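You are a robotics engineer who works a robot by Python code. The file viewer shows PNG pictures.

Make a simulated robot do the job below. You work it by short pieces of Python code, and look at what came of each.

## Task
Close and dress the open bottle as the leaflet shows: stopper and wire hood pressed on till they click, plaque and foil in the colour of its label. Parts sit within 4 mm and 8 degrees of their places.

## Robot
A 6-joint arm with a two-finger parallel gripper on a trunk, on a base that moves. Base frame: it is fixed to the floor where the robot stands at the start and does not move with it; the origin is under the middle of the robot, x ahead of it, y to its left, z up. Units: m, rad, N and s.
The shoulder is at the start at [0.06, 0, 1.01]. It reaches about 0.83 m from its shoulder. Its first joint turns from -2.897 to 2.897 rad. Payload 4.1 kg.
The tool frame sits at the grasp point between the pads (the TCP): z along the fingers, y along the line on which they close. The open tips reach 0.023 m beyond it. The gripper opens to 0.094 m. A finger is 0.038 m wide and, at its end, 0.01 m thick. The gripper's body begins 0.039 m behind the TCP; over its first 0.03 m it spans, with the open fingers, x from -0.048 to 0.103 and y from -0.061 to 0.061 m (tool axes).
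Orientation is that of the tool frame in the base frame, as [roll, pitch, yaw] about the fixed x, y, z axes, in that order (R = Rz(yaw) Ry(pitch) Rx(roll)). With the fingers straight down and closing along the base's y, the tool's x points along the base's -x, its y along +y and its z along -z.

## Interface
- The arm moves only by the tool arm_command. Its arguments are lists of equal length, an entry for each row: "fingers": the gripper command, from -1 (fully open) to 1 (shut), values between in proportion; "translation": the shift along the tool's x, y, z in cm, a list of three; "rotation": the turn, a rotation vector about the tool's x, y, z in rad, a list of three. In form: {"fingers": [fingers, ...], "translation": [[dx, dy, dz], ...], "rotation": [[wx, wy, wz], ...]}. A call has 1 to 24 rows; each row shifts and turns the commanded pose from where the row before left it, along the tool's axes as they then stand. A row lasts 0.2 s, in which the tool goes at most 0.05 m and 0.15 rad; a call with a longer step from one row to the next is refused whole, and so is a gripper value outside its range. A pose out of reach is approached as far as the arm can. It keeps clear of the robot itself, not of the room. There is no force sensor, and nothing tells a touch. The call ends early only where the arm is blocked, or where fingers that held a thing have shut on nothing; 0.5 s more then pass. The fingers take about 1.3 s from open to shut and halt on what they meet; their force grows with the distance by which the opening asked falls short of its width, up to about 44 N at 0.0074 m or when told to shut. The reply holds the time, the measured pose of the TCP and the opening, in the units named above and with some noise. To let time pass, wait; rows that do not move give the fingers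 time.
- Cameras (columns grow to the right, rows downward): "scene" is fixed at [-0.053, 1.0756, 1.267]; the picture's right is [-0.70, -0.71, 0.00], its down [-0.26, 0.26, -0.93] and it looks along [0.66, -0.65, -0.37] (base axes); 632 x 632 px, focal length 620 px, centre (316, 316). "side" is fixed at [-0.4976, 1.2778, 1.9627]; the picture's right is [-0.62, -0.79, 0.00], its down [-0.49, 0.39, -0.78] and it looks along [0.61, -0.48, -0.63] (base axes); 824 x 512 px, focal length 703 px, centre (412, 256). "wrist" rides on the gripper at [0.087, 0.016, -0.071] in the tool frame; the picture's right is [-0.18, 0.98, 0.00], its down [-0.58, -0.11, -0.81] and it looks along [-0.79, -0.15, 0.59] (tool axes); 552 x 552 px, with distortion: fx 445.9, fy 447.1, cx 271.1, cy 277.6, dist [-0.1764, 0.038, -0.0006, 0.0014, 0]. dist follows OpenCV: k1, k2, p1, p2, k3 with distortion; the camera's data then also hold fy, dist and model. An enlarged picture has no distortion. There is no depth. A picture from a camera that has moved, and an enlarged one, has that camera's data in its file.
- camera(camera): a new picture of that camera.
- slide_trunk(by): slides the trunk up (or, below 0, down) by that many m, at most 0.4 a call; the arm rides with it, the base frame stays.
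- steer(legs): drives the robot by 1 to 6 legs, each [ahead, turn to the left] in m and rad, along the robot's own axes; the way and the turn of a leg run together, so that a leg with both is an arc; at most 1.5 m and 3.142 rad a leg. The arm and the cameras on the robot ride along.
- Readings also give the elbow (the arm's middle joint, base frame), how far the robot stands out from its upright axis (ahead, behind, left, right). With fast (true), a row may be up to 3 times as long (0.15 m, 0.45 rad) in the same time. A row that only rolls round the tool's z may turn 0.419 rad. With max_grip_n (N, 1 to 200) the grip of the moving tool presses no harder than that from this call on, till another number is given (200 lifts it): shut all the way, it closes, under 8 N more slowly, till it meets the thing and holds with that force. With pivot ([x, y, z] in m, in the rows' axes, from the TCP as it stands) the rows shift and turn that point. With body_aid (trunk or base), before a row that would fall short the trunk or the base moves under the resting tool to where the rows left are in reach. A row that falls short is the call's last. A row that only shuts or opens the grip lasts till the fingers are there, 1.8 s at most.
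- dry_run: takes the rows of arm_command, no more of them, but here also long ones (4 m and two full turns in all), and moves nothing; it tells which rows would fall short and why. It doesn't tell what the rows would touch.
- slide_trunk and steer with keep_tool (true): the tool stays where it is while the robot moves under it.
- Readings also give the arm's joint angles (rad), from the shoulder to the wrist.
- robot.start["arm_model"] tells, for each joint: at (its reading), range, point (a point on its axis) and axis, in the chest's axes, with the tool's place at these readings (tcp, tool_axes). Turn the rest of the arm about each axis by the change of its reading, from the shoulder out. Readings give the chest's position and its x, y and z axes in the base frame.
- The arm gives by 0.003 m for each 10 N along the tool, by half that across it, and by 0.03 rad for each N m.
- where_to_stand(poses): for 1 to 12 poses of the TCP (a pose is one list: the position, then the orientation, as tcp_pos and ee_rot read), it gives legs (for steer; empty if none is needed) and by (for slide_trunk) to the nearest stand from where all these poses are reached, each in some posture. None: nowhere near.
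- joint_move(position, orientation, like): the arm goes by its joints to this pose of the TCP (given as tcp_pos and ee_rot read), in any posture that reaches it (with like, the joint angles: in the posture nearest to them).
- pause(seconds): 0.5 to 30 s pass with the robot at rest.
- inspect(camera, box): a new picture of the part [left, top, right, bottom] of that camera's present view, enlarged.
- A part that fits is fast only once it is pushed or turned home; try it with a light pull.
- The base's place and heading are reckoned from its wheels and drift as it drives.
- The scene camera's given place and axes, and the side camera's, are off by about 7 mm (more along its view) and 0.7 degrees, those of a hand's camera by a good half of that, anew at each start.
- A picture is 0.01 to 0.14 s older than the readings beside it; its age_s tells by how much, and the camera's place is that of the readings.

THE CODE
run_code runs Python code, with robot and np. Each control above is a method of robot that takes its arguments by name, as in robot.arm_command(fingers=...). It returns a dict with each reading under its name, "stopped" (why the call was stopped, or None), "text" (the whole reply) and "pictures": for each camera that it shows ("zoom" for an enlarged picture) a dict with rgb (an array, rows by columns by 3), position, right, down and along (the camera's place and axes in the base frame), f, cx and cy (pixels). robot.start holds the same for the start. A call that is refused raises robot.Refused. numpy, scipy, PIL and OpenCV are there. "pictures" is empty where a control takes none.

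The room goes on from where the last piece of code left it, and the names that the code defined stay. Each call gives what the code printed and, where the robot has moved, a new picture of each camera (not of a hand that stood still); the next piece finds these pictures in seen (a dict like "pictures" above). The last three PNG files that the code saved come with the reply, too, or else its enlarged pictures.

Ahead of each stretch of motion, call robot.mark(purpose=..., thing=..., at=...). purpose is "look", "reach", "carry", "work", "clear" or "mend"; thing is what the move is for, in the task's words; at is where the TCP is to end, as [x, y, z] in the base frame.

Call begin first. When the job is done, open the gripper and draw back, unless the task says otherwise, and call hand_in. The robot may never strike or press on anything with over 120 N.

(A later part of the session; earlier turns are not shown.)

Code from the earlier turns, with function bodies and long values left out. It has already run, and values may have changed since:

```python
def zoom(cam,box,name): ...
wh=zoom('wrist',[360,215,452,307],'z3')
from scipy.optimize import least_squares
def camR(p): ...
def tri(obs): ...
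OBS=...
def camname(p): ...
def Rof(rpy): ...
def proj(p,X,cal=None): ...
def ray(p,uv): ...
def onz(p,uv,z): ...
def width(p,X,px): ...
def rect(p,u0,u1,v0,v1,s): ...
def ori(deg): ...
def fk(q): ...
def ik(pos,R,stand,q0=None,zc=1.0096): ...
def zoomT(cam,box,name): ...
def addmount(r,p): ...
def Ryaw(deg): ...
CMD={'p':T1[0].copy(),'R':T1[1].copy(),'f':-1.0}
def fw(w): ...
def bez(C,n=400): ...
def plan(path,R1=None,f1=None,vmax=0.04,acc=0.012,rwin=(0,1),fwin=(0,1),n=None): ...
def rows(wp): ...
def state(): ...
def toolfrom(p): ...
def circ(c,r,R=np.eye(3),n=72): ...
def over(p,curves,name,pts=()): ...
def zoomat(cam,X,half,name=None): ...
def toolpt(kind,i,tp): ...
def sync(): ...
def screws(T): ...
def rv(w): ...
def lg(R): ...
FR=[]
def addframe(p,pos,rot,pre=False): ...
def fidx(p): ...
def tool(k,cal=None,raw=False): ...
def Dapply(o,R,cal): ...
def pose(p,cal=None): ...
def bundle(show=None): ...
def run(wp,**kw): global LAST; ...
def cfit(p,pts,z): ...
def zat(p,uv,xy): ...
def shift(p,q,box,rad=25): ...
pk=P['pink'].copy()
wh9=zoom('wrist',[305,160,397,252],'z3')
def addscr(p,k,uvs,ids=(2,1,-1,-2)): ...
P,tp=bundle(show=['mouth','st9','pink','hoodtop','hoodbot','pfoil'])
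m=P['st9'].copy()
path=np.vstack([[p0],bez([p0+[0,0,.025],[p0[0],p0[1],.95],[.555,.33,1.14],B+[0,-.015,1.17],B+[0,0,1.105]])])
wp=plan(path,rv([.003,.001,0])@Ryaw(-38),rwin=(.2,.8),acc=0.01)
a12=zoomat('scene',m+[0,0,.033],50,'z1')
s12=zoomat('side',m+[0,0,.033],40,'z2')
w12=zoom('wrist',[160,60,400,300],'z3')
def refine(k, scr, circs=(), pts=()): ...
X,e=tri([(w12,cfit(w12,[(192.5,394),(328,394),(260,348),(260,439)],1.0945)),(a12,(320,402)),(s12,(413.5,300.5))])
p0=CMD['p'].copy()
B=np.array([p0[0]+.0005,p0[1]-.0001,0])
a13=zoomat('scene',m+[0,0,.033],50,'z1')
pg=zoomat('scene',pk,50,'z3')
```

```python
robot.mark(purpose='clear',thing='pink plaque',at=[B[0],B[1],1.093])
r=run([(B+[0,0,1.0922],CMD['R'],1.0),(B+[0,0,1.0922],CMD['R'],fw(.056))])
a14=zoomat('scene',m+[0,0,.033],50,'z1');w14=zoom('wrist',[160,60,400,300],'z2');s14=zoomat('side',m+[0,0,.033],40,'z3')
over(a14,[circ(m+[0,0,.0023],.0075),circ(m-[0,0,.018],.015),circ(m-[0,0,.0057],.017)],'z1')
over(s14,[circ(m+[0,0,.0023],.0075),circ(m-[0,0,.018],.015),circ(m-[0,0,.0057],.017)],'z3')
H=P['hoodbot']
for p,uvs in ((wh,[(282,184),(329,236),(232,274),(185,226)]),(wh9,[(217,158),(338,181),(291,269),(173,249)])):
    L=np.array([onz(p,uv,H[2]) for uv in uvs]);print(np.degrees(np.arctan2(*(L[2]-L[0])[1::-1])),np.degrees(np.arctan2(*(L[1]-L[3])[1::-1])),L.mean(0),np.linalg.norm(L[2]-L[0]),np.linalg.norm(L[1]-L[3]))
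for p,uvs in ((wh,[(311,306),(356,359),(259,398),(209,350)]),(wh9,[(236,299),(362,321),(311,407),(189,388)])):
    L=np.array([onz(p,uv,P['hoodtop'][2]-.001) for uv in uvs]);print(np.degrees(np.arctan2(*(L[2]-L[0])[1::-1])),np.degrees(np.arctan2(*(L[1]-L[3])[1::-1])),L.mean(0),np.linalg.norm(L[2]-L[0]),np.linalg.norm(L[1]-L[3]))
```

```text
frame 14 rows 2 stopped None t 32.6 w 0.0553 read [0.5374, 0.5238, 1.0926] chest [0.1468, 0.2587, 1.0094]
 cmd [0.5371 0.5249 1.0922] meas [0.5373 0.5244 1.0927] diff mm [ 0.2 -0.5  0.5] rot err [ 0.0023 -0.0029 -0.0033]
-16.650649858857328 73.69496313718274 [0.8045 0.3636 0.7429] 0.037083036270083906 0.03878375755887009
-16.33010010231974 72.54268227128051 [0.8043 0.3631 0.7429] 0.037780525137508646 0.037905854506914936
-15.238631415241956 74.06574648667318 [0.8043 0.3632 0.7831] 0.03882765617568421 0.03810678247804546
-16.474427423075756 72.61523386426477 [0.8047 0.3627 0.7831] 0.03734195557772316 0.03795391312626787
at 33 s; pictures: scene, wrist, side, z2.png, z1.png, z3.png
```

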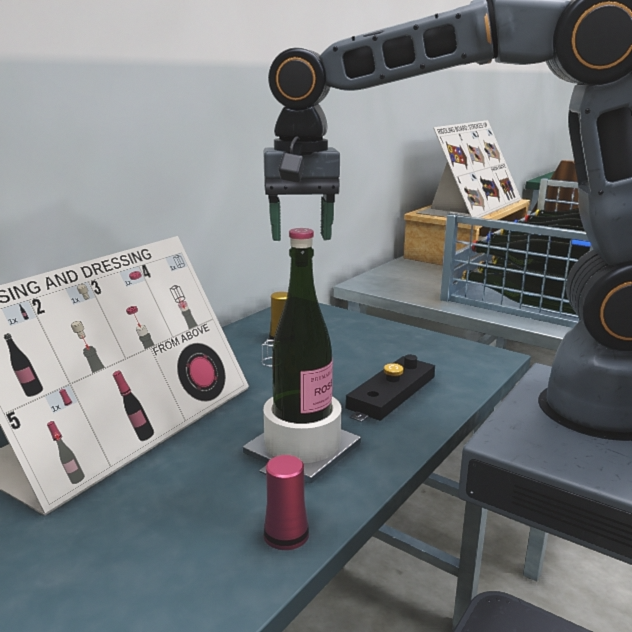

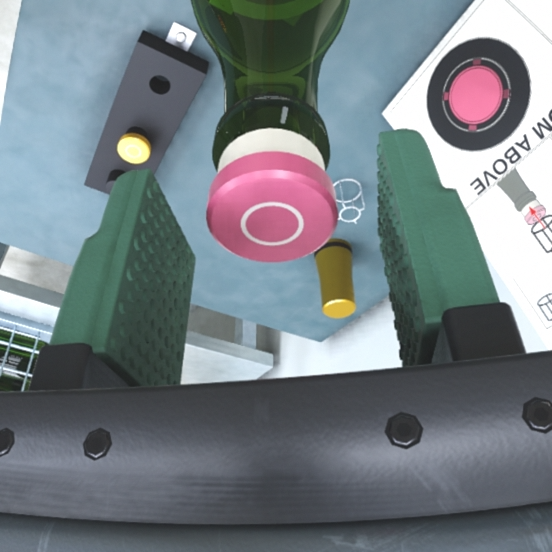

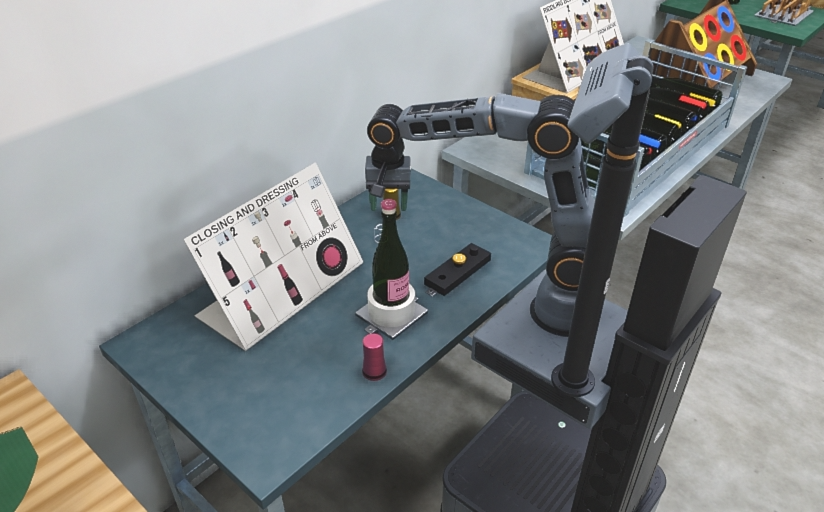

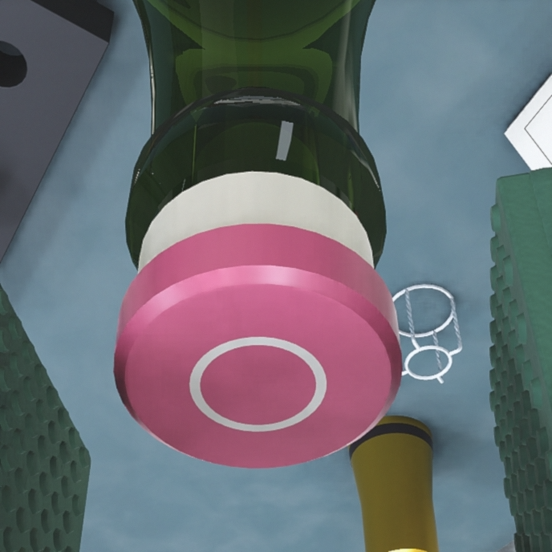

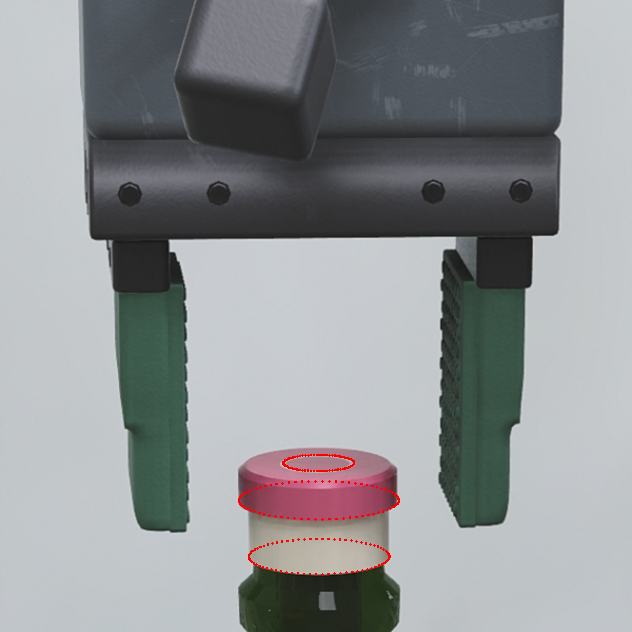

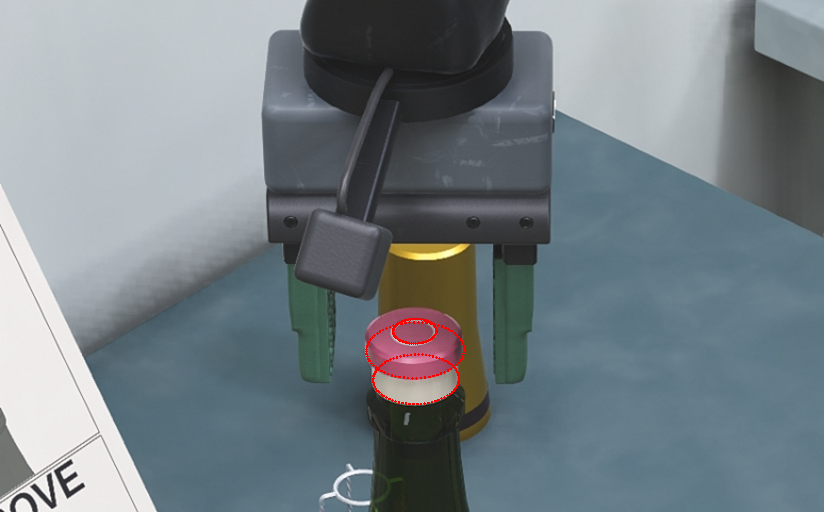

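```python
PL=m+[0,0,.0023]
hx,hy=0.8041,0.3633
path=np.vstack([[CMD['p']],bez([B+[0,0,1.114],B+[0,0,1.18],[.72,.38,1.08],[hx,hy,.93],[hx,hy,.82]]),[[hx,hy,.779]]])
wp=plan(path,Ryaw(-16.6),fw(.062),rwin=(.1,.8),fwin=(.1,.3),acc=.01)
st_=(0.1468,0.2587,0.2005)
for p,R,f in wp: print(p,round(np.hypot(*(p-m)[:2]),3),ik(p,R,st_)[0][3].round(2))
t=robot.dry_run(**rows(wp))['text'];print(t)
if 'every row' in t:
    robot.mark(purpose='reach',thing='wire hood',at=[hx,hy,.779])
    r=run(wp)
    k=len(FR)-1
    w15=zoom('wrist',[130,60,430,360],'z1');over(w15,[circ(P['hoodbot'],.019),circ(P['hoodtop'],.0118)],'z1')
    a15=zoomat('scene',P['hoodtop'],50,'z2');s15=zoomat('side',P['hoodtop'],40,'z3')
    print(proj(a15,screws(tool(k))),proj(s15,screws(tool(k))))
```

```text
[0.5371 0.5249 1.099 ] 0.001 1.64
[0.5371 0.5249 1.1154] 0.001 1.6
[0.5508 0.5144 1.1321] 0.018 1.53
[0.5792 0.4933 1.1286] 0.054 1.49
[0.6089 0.4723 1.1153] 0.09 1.46
[0.6372 0.4531 1.0973] 0.124 1.43
[0.6644 0.4354 1.0761] 0.157 1.39
[0.6903 0.4194 1.0522] 0.187 1.35
[0.7147 0.405  1.0259] 0.215 1.3
[0.7375 0.3925 0.9971] 0.241 1.24
[0.7581 0.3819 0.9661] 0.264 1.18
[0.776  0.3736 0.9328] 0.284 1.12
[0.7904 0.3677 0.8973] 0.299 1.06
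[0.8002 0.3643 0.8601] 0.309 1.01
[0.804  0.3633 0.8255] 0.313 0.99
[0.8041 0.3633 0.8003] 0.313 0.98
[0.8041 0.3633 0.7848] 0.313 0.97
[0.8041 0.3633 0.779 ] 0.313 0.97
every row is in reach
frame 15 rows 18 stopped None t 36.6 w 0.0624 read [0.8052, 0.3626, 0.7793] chest [0.1469, 0.2587, 1.0095]
 cmd [0.8041 0.3633 0.779 ] meas [0.8051 0.3639 0.7791] diff mm [1.  0.6 0.1] rot err [ 0.0007  0.0017 -0.0018]
[[227.0075 237.4451]
 [282.0763 227.4065]
 [413.4401 203.4598]
 [466.148  193.8515]] [[340.9691 225.6589]
 [380.0454 216.8027]
 [474.4872 195.3985]
 [512.8752 186.6982]]
at 37 s; pictures: scene, wrist, side, z1.png, z2.png, z3.png
```

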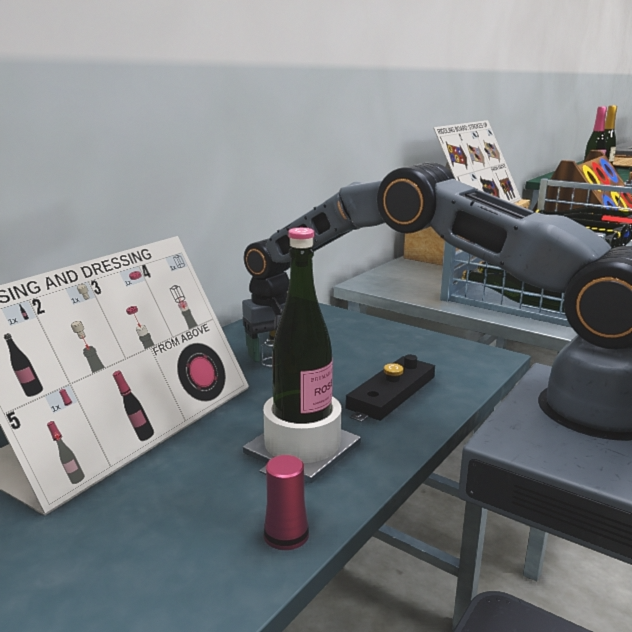

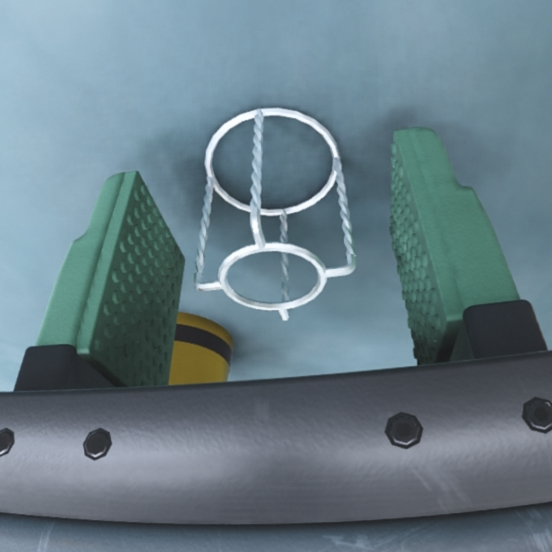

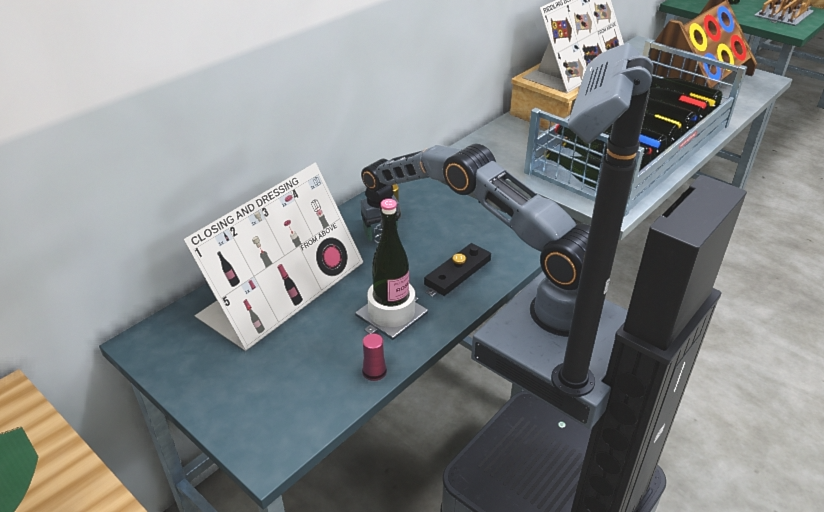

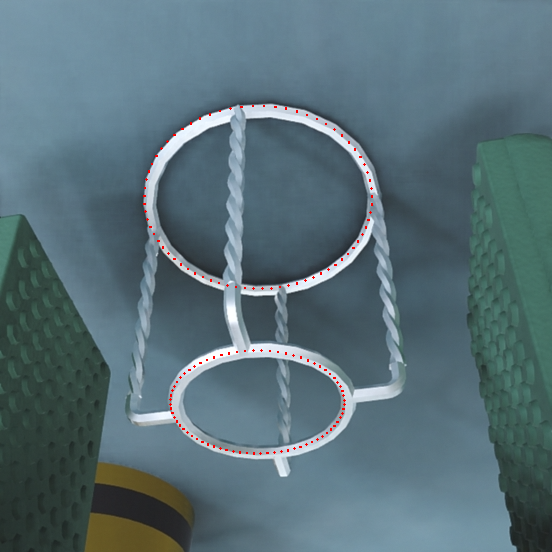

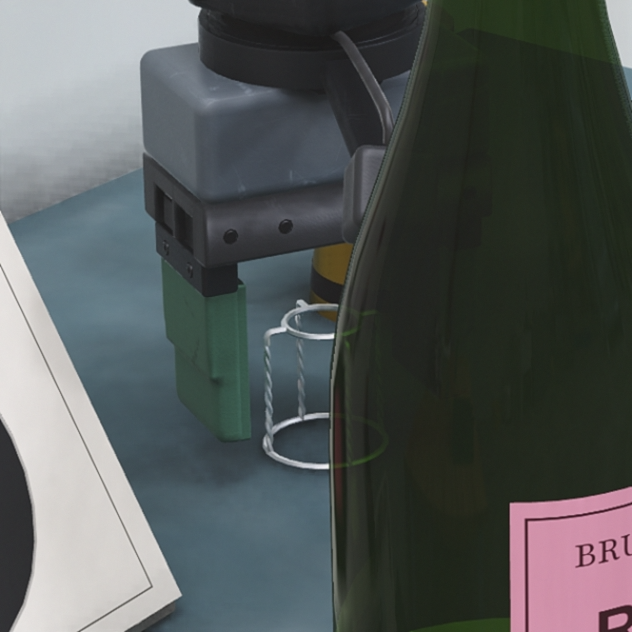

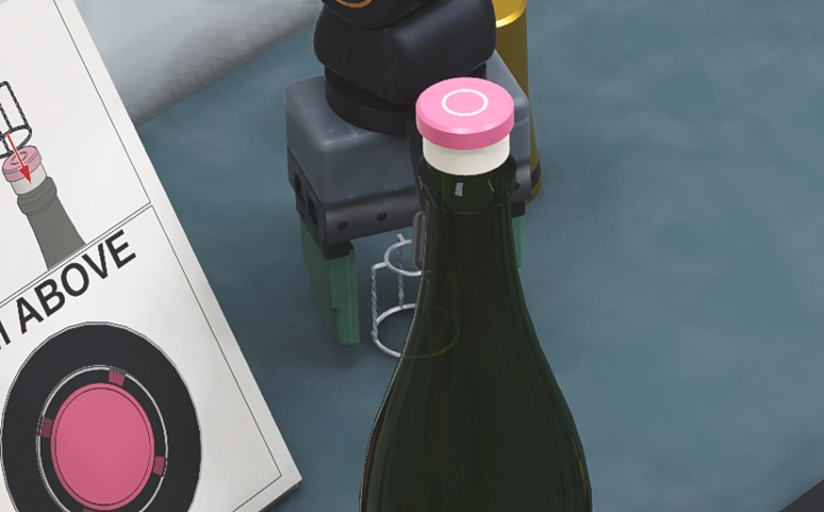

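```python
T=tool(15)
L=np.array([T[1].T@(onz(w15,uv,P['hoodtop'][2])-T[0]) for uv in [(242,350),(352,396),(281,458),(173,415)]]);print(L)
ang=np.degrees(np.arctan2((L[1]-L[3])[0],(L[1]-L[3])[1]));print(ang,np.degrees(np.arctan2(-(L[0]-L[2])[1],(L[0]-L[2])[0])))
cfit(w15,[(150,203),(376,203),(263,110),(263,290)],P['hoodbot'][2]);cfit(w15,[(175,401),(349,401),(262,349),(262,452)],P['hoodtop'][2])
if abs(ang)<3:
    r=run([(CMD['p'],CMD['R'],1.0)],max_grip_n=22)
    w16=zoom('wrist',[130,60,430,360],'z1');a16=zoomat('scene',P['hoodtop'],50,'z2')
```

```text
[[ 0.013  -0.0005 -0.005 ]
 [ 0.001   0.012  -0.005 ]
 [-0.0126  0.0002 -0.005 ]
 [ 0.0011 -0.0127 -0.005 ]]
-0.34163298243490187 1.5524741984568247
  circle [0.8048 0.3638 0.7429] r 18.87 res [ 0.05  0.05 -0.05 -0.04] [262.9533 210.5213]
  circle [0.804  0.364  0.7841] r 11.75 res [ 0.01  0.01 -0.01 -0.01] [261.9752 405.1658]
frame 16 rows 1 stopped None t 38.1 w 0.0397 read [0.8052, 0.3628, 0.7796] chest [0.1468, 0.2587, 1.0095]
 cmd [0.8041 0.3633 0.779 ] meas [0.8051 0.3641 0.7795] diff mm [1.  0.8 0.5] rot err [ 0.0005  0.0018 -0.0019]
at 38 s; pictures: scene, wrist, side, z1.png, z2.png
```

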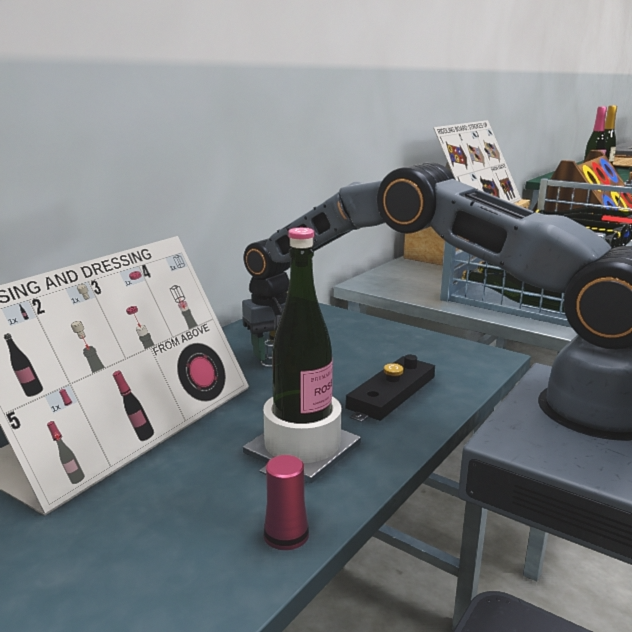

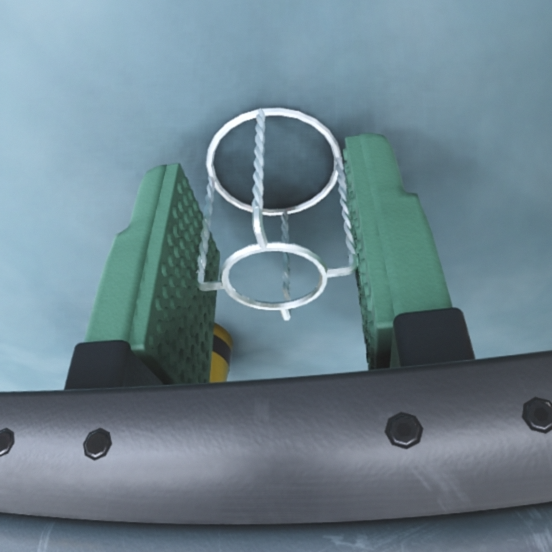

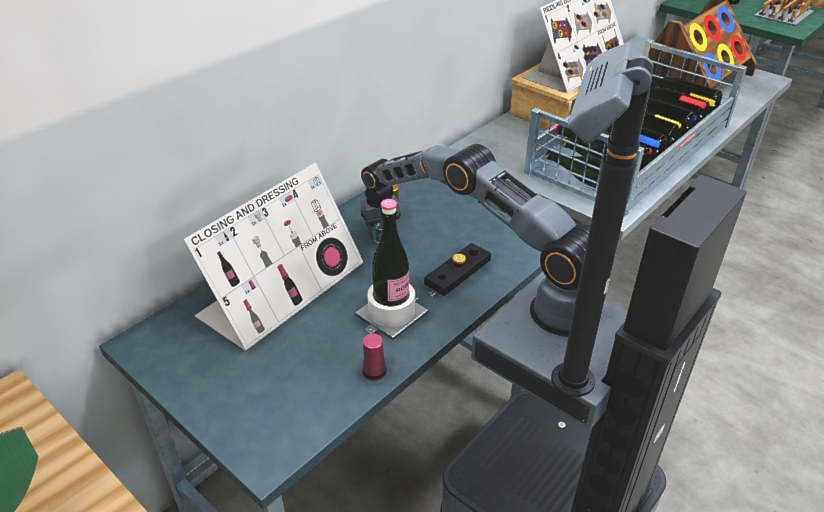

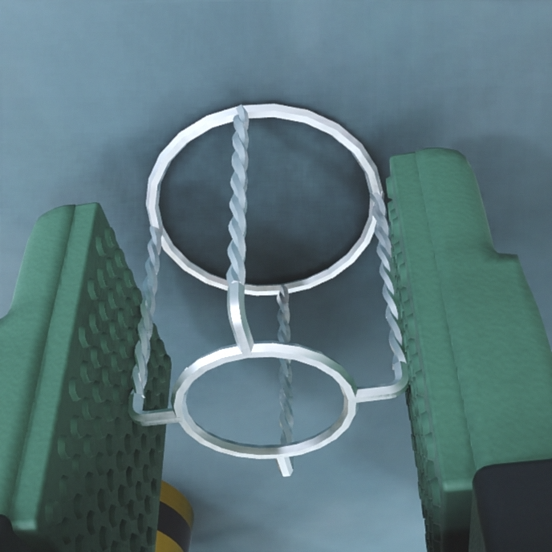

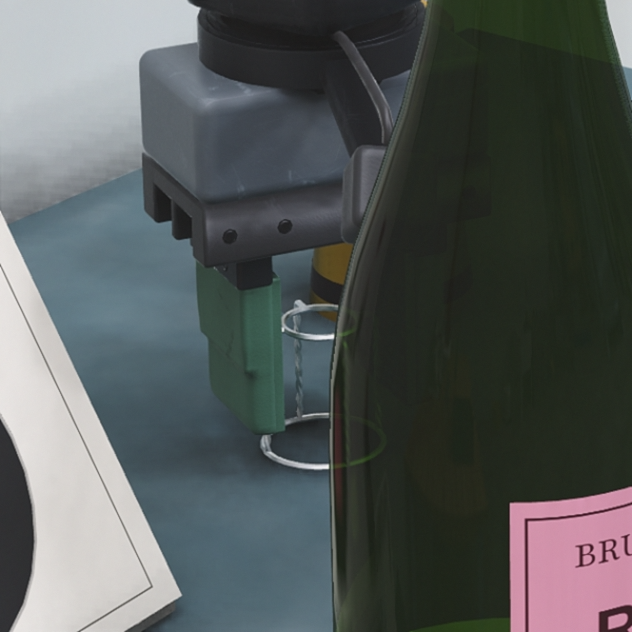

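```python
p0=CMD['p'].copy();B=np.array([0.5368,0.5254,0])
path=np.vstack([[p0],bez([p0+[0,0,.03],[p0[0],p0[1],.94],[.72,.38,1.13],B+[.012,-.008,1.2],B+[0,0,1.126]])])
wp=plan(path,rv([.001,.002,0])@Ryaw(10),rwin=(.2,.9),acc=0.01)
for p,R,f in wp[-7:]: print(p,round(np.hypot(*(p-m)[:2]),3))
t=robot.dry_run(**rows(wp))['text'];print(t)
if 'every row' in t:
    robot.mark(purpose='carry',thing='wire hood',at=[B[0],B[1],1.077])
    r=run(wp)
    a17=zoomat('scene',m+[0,0,.043],50,'z1');s17=zoomat('side',m+[0,0,.033],40,'z2');w17=zoom('wrist',[130,30,430,330],'z3')
    print(proj(a17,screws(tool(17))),proj(s17,screws(tool(17))),proj(w17,PL))
```

```text
[0.6512 0.444  1.117 ] 0.141
[0.6228 0.463  1.1356] 0.107
[0.5928 0.4841 1.1485] 0.07
[0.5647 0.5045 1.1517] 0.035
[0.5457 0.5188 1.1437] 0.012
[0.5381 0.5245 1.1316] 0.002
[0.5368 0.5254 1.126 ] 0.001
every row is in reach
frame 17 rows 18 stopped None t 42.1 w 0.0398 read [0.5384, 0.5249, 1.1251] chest [0.1468, 0.2587, 1.0095]
 cmd [0.5368 0.5254 1.126 ] meas [0.5375 0.5247 1.1253] diff mm [ 0.7 -0.7 -0.7] rot err [ 0.0017  0.0012 -0.001 ]
[[294.5886  87.7689]
 [350.2181  78.8853]
 [478.0685  58.4688]
 [527.5343  50.5696]] [[381.6155 171.503 ]
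 [419.0519 149.9229]
 [508.1861  98.5418]
 [543.8835  77.9642]] [265.6198 233.2165]
at 42 s; pictures: scene, wrist, side, z1.png, z2.png, z3.png
```

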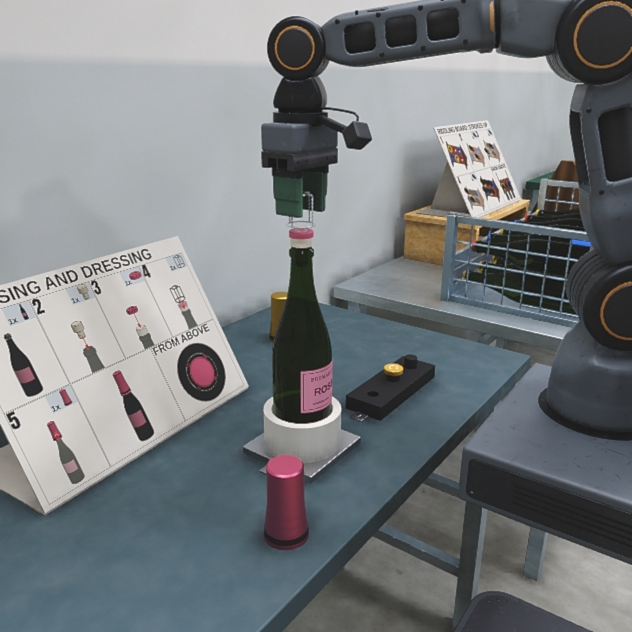

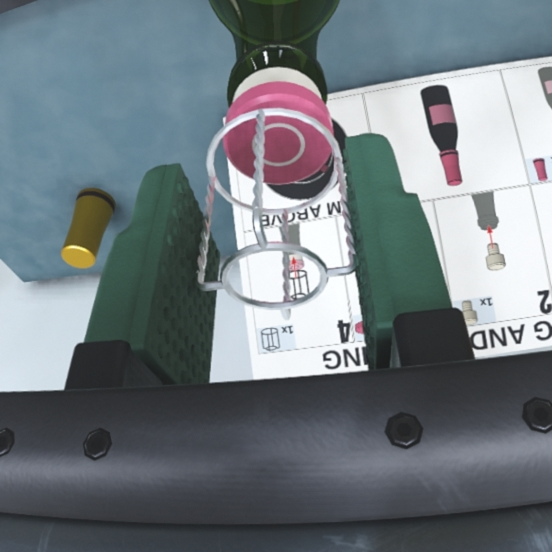

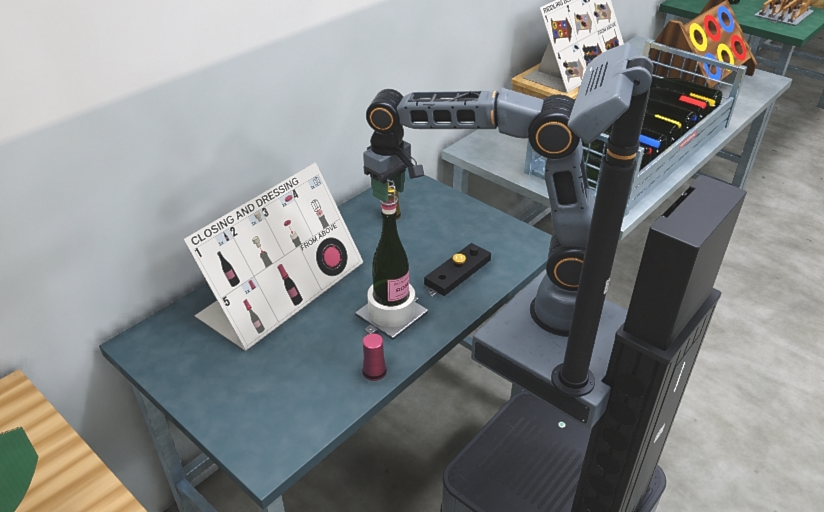

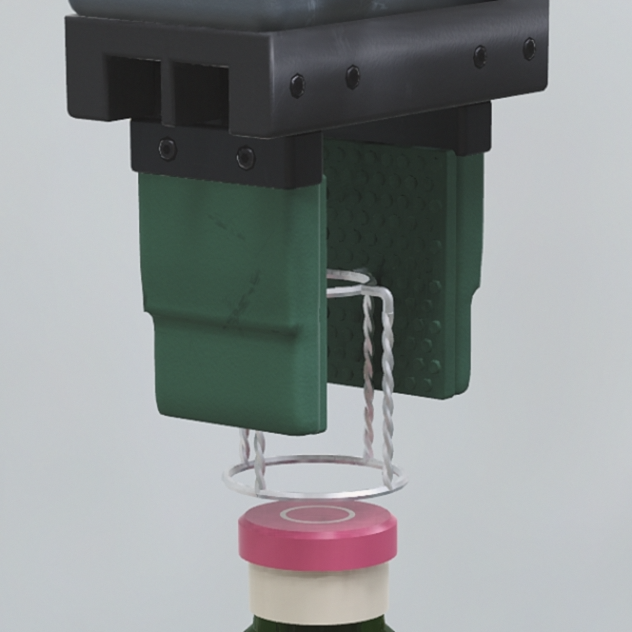

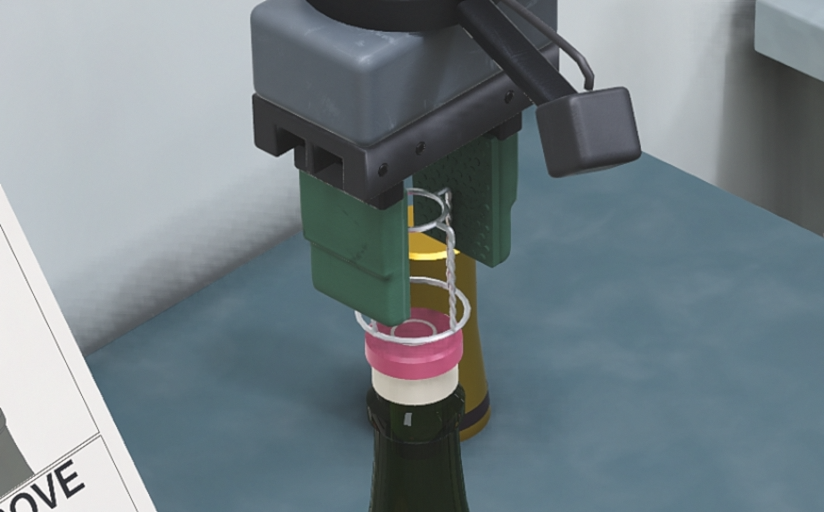

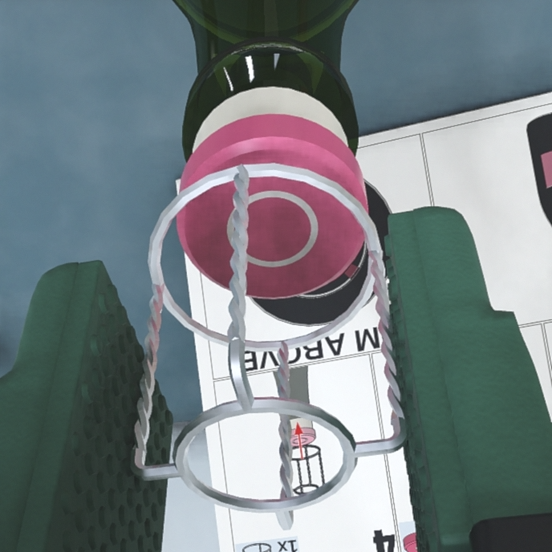

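```python
addscr(a17,17,[(297,85.5),(353,76.5),(481,56),(530.5,48.5)])
addscr(s17,17,[(383,170),(420,148.5),(509.5,97)],(2,1,-1))
OBS['pl17']=[(w17,cfit(w17,[(318,229),(272,191),(272,267)],PL[2])),(a17,(318,515)),(s17,(413.5,331.5))]
cfit(w17,[(177,219),(367,215),(272,138),(272,298)],PL[2]-.0017)
OBS['hb17']=[(w17,cfit(w17,[(154,256),(378,256),(266,169),(266,343)],1.0893)),(a17,(315.5,477)),(s17,(412.5,310.5))]
P,tp=bundle(show=['mouth','st9','pl17','hb17','pfoil'])
cfit(w17,[(178,455),(352,455),(265,403),(265,507)],P['hb17'][2]+.0412)
print('offset',P['pl17']-P['hb17'],P['st9']-P['hb17'])
cs=[circ(P['pl17'],.0075),circ(P['pl17']-[0,0,.008],.017),circ(P['hb17'],.0189),circ(P['hb17']+[0,0,.0412],.0118),circ(P['st9']-[0,0,.018],.015)]
over(w17,cs,'z1');over(a17,cs,'z2')
```

```text
circle [0.5355 0.5263 1.0811] r 7.96 res [0. 0. 0.] [272.5176 230.8267]
  circle [0.5358 0.5262 1.0794] r 16.7 res [ 0.02  0.02 -0.03 -0.02] [271.901  226.0005]
  circle [0.5365 0.5251 1.0893] r 18.6 res [ 0.3   0.3  -0.34 -0.27] [265.9397 265.7827]
cost 67.95822822329858 n 602
scene [ 0.0025 -0.0029 -0.0048  0.0098 -0.0057 -0.0056]
side [-0.0009 -0.001  -0.0046 -0.      0.0011  0.0017]
wrist [-0.     -0.0021  0.0054  0.0007 -0.0015 -0.0013]
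D [-0.0041  0.0006  0.006 ]
tp [ 0.026   0.0216  0.0393 -0.0496  0.0101  0.0627 -0.0341  0.     -0.    ]
[[0.1, 0.2], [0.4, -0.2], [0.3, 0.4], [0.2, -0.1], [-0.4, -0.3], [-0.5, 0.8], [-0.2, -0.1], [-0.4, 1.7], [2.5, 1.0], [3.2, -0.3], [3.5, -1.1], [0.3, 0.0], [-0.3, 0.3], [0.3, -2.0], [-0.6, -0.0], [0.7, -0.0], [-0.3, -0.2], [-0.5, -0.4], [-0.1, 0.1], [-0.2, -0.8], [0.3, 0.1], [0.5, 0.6], [0.0, 0.4], [0.0, -0.4], [-0.2, -0.4], [0.2, 1.3], [0.4, 0.4], [0.5, -0.1], [-0.2, 0.0], [0.1, 0.1], [-0.1, 0.1], [-0.4, 0.1], [-0.0, 0.1], [-0.4, 0.1], [-0.9, 0.3], [0.1, 0.2], [0.2, -0.2], [0.5, -0.2], [0.0, -0.2], [0.2, -0.2], [0.4, 0.4], [0.3, 0.4], [-0.3, 0.1], [-0.7, -0.1], [-0.3, -0.1], [-0.2, -0.1], [-0.5, -0.5], [-0.2, -0.2], [-0.1, -0.0], [0.8, 0.1], [0.4, -0.0], [0.4, 0.2], [0.5, 0.1], [-0.0, 0.3], [-0.3, -0.2], [0.2, -0.3], [0.3, -0.3], [0.2, -0.0], [-0.2, 0.1], [0.3, 0.0], [0.2, -0.1], [-0.2, 0.0], [-0.4, 0.2], [-0.5, -0.1], [0.1, -0.0], [0.5, -0.1], [0.2, 0.1]]
frame 0 [0.3505 0.2451 1.0977] [-0.0001 -0.0003  0.0001  0.0006 -0.0006 -0.0012] vs read [0.0001 0.0003 0.0003] [-0.0004  0.0006  0.0005]
frame 1 [0.4469 0.5674 1.0971] [ 0.0004  0.0008 -0.0001 -0.0011  0.0011 -0.0006] vs read [-0.     -0.0005 -0.0003] [-0.0011 -0.0004 -0.0001]
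frame 2 [0.5448 0.3539 0.8365] [ 0.0003  0.0003  0.0001 -0.0005  0.0005  0.0006] vs read [-0.0007 -0.0002  0.0002] [ 0.001   0.0006 -0.0007]
frame 3 [0.5459 0.3526 0.7916] [ 0.0005 -0.0013 -0.      0.0004  0.0003  0.0005] vs read [-0.0005  0.0006  0.0001] [ 0.0001 -0.0004 -0.0004]
frame 4 [0.5356 0.5252 1.1191] [-0.0005 -0.0005  0.0008  0.0006 -0.0009  0.0004] vs read [ 0.0001 -0.      0.    ] [-0.0002 -0.001   0.0018]
frame 5 [0.536  0.5263 1.0863] [ 0.0006 -0.0001 -0.     -0.     -0.0011 -0.    ] vs read [-0.0004  0.0001  0.    ] [0.     0.0011 0.    ]
frame 6 [0.5353 0.5257 1.0849] [-0.0004  0.0004 -0.0003 -0.0006  0.0003  0.0004] vs read [ 0.0003 -0.0003  0.0002] [ 0.0006 -0.0003 -0.0004]
frame 7 [0.536  0.5262 1.0859] [-0.0009 -0.001  -0.0002 -0.001  -0.      0.0009] vs read [0.0006 0.0007 0.0001] [ 0.001   0.     -0.0009]
frame 8 [0.5361 0.5263 1.0856] [-0.0003 -0.0004  0.0004 -0.0006 -0.0016  0.0005] vs read [ 0.0002  0.0003 -0.0003] [ 0.0006  0.0016 -0.0005]
frame 9 [0.5359 0.5261 1.0851] [ 0.     -0.0003 -0.     -0.001  -0.0012  0.0002] vs read [ 0.0005  0.0005 -0.0007] [ 0.0004  0.0014 -0.001 ]
frame 10 [0.5697 0.2203 0.8009] [-0.0007  0.0007 -0.0002 -0.0013 -0.001  -0.0006] vs read [ 0.0007  0.0005 -0.0009] [0.0007 0.001  0.0007]
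frame 11 [0.5694 0.2202 0.8014] [-0.0008  0.      0.0003 -0.0015 -0.0014 -0.0006] vs read [ 0.0006 -0.     -0.0002] [0.0015 0.0014 0.0006]
frame 12 [0.5353 0.5245 1.105 ] [-0.0003  0.0004  0.0002 -0.0004 -0.0006 -0.0006] vs read [ 0.0002 -0.0003 -0.0001] [0.0004 0.0006 0.0006]
frame 13 [0.5365 0.5244 1.0935] [ 0.0002 -0.0002  0.0004 -0.0001  0.0002  0.0002] vs read [-0.0001  0.0001 -0.0003] [ 0.0001 -0.0002 -0.0002]
frame 14 [0.5373 0.5243 1.0927] [ 0.0001 -0.0007 -0.0001  0.0005 -0.0014 -0.0011] vs read [-0.0001  0.0005  0.0001] [-0.0005  0.0014  0.0011]
frame 15 [0.8051 0.3636 0.7792] [ 0.0001 -0.0015  0.0002  0.0002 -0.001  -0.    ] vs read [-0.0001  0.001  -0.0001] [-0.0002  0.001   0.    ]
frame 16 [0.8051 0.3638 0.7795] [ 0.0001 -0.0015  0.0001  0.0003 -0.001  -0.    ] vs read [-0.0001  0.001  -0.0001] [-0.0003  0.001   0.    ]
frame 17 [0.5374 0.5243 1.1256] [ 0.0008 -0.0002  0.0001  0.0017 -0.0017 -0.0001] vs read [-0.001  -0.0006  0.0005] [-0.0017  0.0012 -0.0003]
mouth [0.5355 0.5258 1.0609] [0.0004 0.0003 0.0006] [[0.1, 0.2], [0.5, -1.0], [0.1, -0.2], [0.5, -0.5]]
pfoil [0.4077 0.6705 0.8431] [0.001  0.0009 0.0009] [[0.4, -0.2], [-1.0, 0.3]]
st9 [0.536  0.5252 1.0787] [0.0006 0.0005 0.0006] [[-0.3, 0.5], [-0.1, -0.0], [-0.1, 0.5]]
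pl17 [0.5358 0.5257 1.0809] [0.0005 0.0004 0.0006] [[-0.8, -0.1], [-0.4, -0.4], [0.4, 0.7]]
hb17 [0.5375 0.5247 1.0885] [0.0005 0.0004 0.0006] [[0.4, 1.0], [0.0, 0.0], [0.3, 0.3]]
  circle [0.5374 0.5242 1.1297] r 12.13 res [-0.03 -0.03  0.04  0.03] [264.9643 459.8281]
offset [-0.0017  0.001  -0.0076] [-0.0015  0.0005 -0.0098]
at 42 s; pictures: z1.png, z2.png
```

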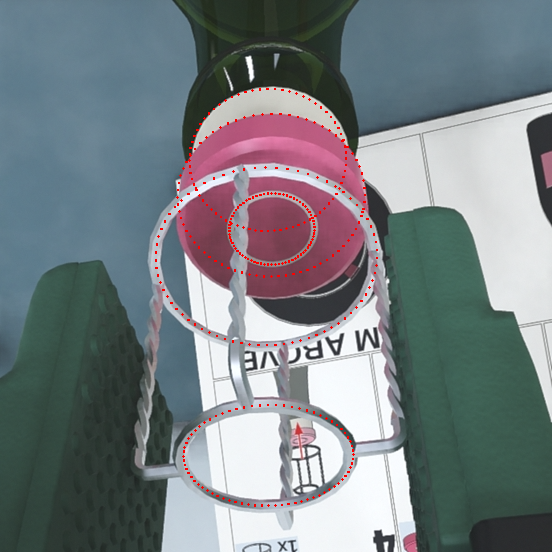

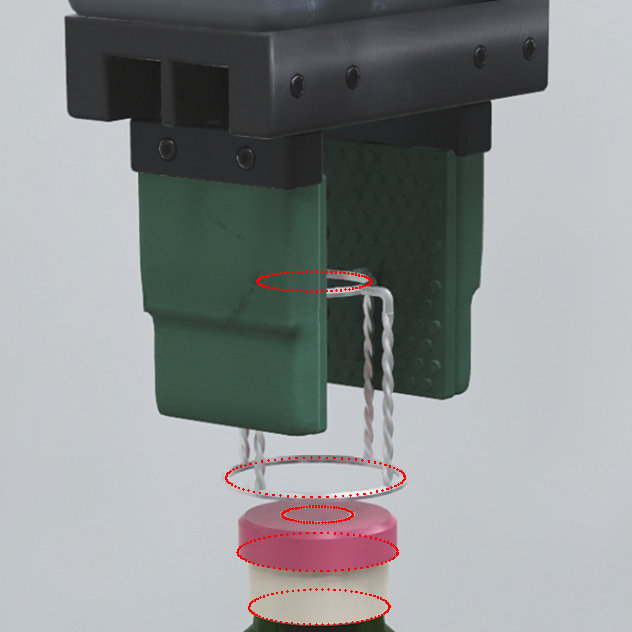

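```python
p0=CMD['p'].copy();B=np.array([p0[0]-.0016,p0[1]+.0009,0])
r=run([(B+[0,0,z],CMD['R'],1.0) for z in (1.1235,1.120,1.115,1.109,1.102,1.096,1.092)])
a18=zoomat('scene',m+[0,0,.01],50,'z1');s18=zoomat('side',m+[0,0,.0],40,'z2');w18=zoom('wrist',[130,30,430,330],'z3')
```

```text
frame 18 rows 7 stopped None t 43.8 w 0.0398 read [0.5354, 0.5261, 1.0931] chest [0.1468, 0.2587, 1.0095]
 cmd [0.5352 0.5263 1.092 ] meas [0.535  0.5261 1.0924] diff mm [-0.2 -0.2  0.4] rot err [ 0.0025  0.0011 -0.0005]
at 44 s; pictures: scene, wrist, side, z1.png, z2.png, z3.png
```

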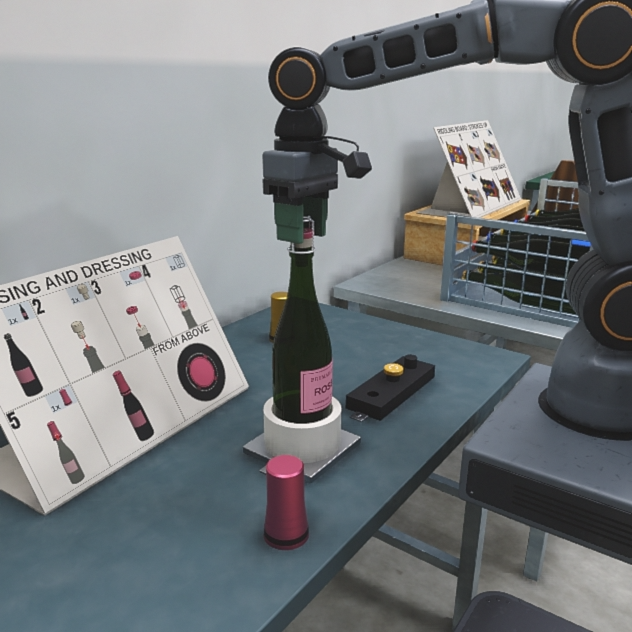

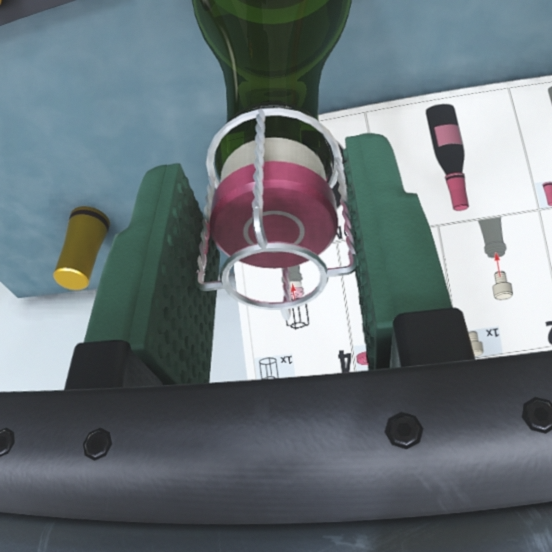

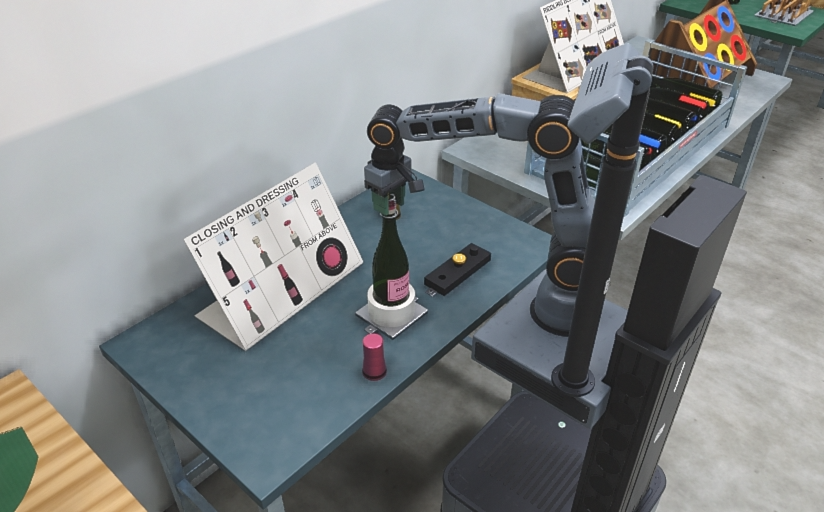

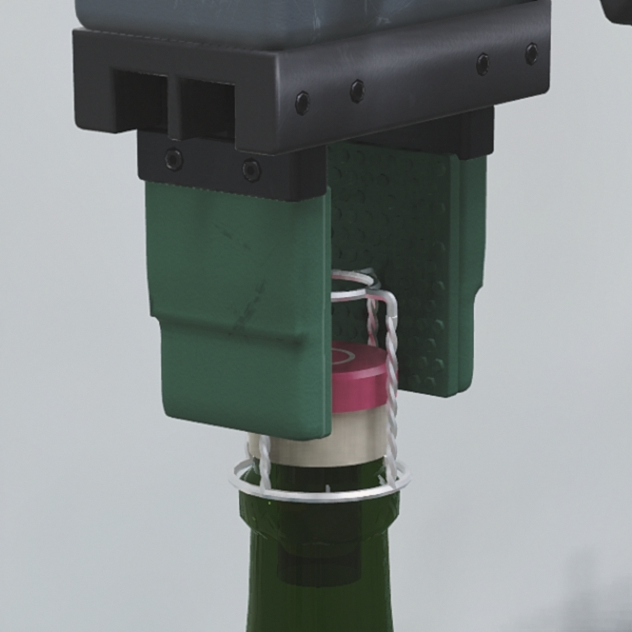

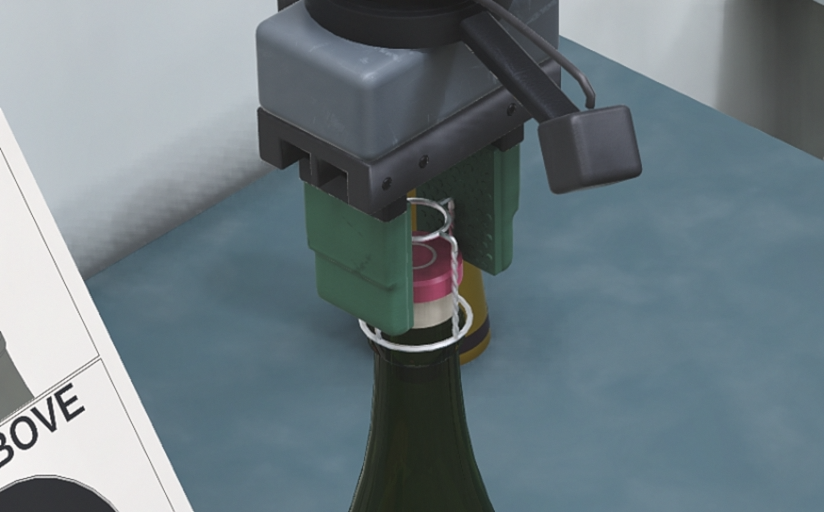

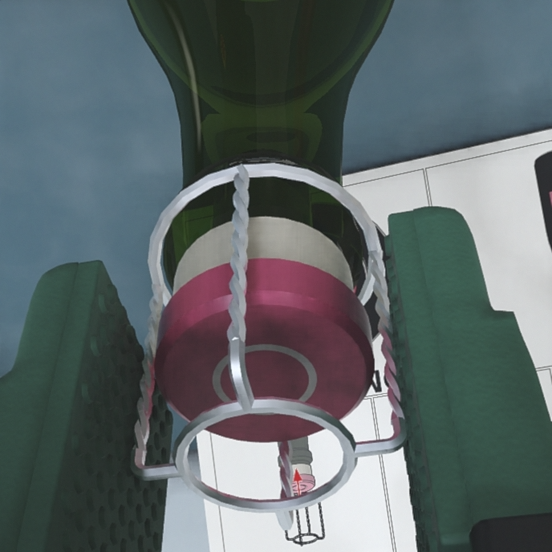

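```python
robot.mark(purpose='work',thing='wire hood',at=[B[0],B[1],1.078])
r=run([(B+[0,0,z],CMD['R'],1.0) for z in (1.089,1.085,1.081,1.077,1.073,1.070,1.068,1.068)],max_grip_n=32)
a19=zoomat('scene',m+[0,0,.01],50,'z1');s19=zoomat('side',m+[0,0,.0],40,'z2');w19=zoom('wrist',[130,30,430,330],'z3')
```

```text
frame 19 rows 8 stopped None t 45.4 w 0.0395 read [0.536, 0.5258, 1.0773] chest [0.1463, 0.2585, 1.0095]
 cmd [0.5352 0.5263 1.068 ] meas [0.5354 0.526  1.0772] diff mm [ 0.2 -0.3  9.2] rot err [ 0.0059 -0.0074 -0.0004]
at 45 s; pictures: scene, wrist, side, z1.png, z2.png, z3.png
```

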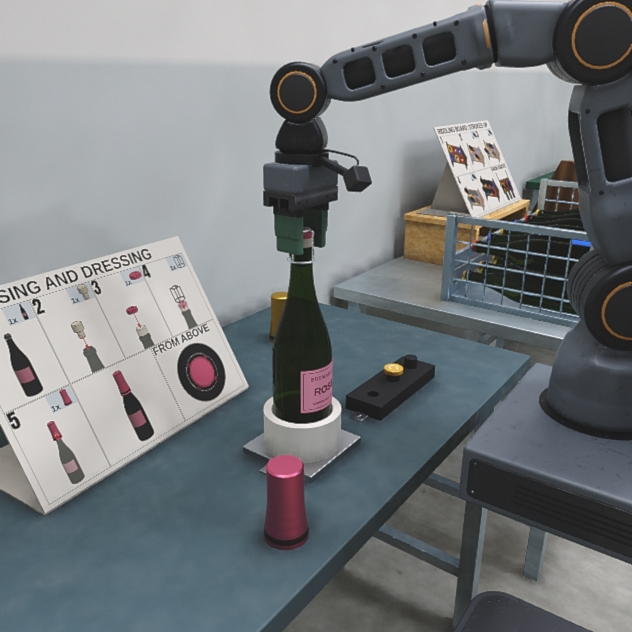

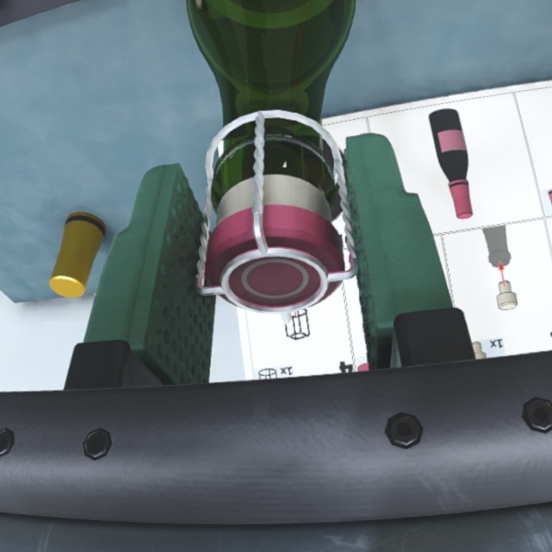

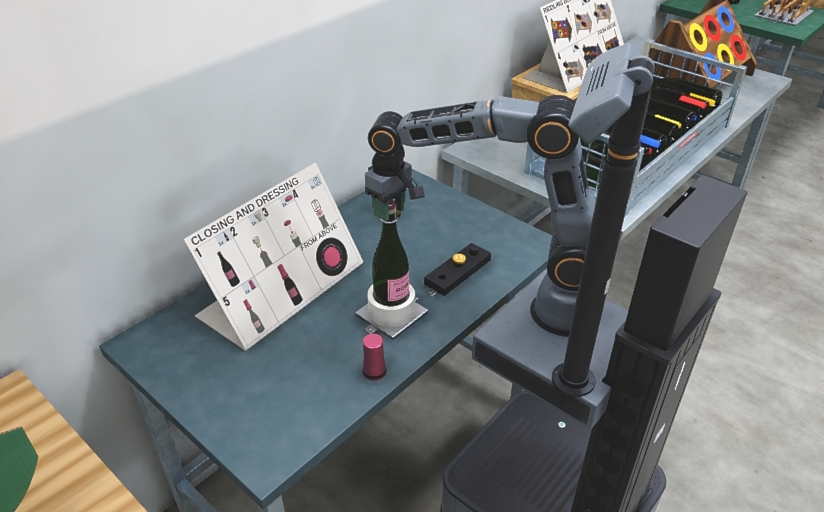

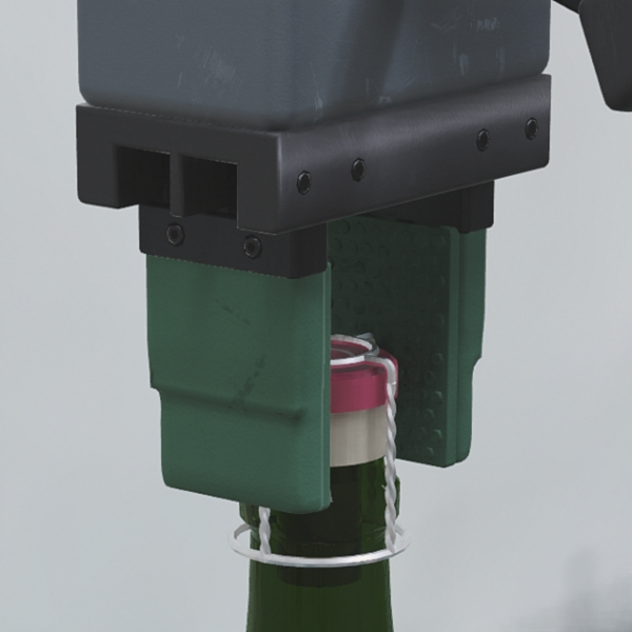

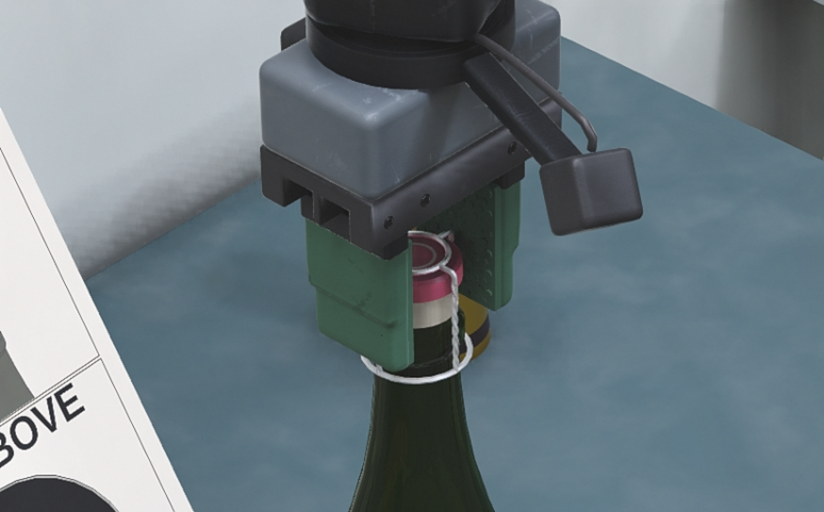

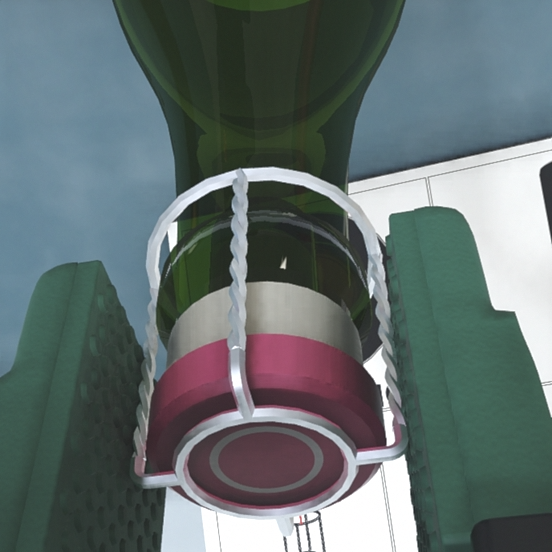

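```python
r=run([(B+[0,0,z],CMD['R'],1.0) for z in (1.073,1.078,1.081,1.081)])
a20=zoomat('scene',m+[0,0,.01],50,'z1');w20=zoom('wrist',[130,30,430,330],'z3')
print('hood ring',shift(a19,a20,(270,548,400,575)),'plaque',shift(a19,a20,(335,375,382,480)),'hand',shift(a19,a20,(80,100,380,260)))
```

```text
frame 20 rows 4 stopped None t 46.6 w 0.0396 read [0.5362, 0.5256, 1.0808] chest [0.1472, 0.2596, 1.0087]
 cmd [0.5352 0.5263 1.081 ] meas [0.5355 0.5257 1.0812] diff mm [ 0.3 -0.6  0.2] rot err [0.0028 0.0014 0.0011]
hood ring (np.float64(0.6), np.float64(-18.8), 0.98) plaque (np.float64(0.3), np.float64(0.1), 1.0) hand (np.float64(0.5), np.float64(-18.8), 0.99)
at 47 s; pictures: scene, wrist, side, z1.png, z3.png
```

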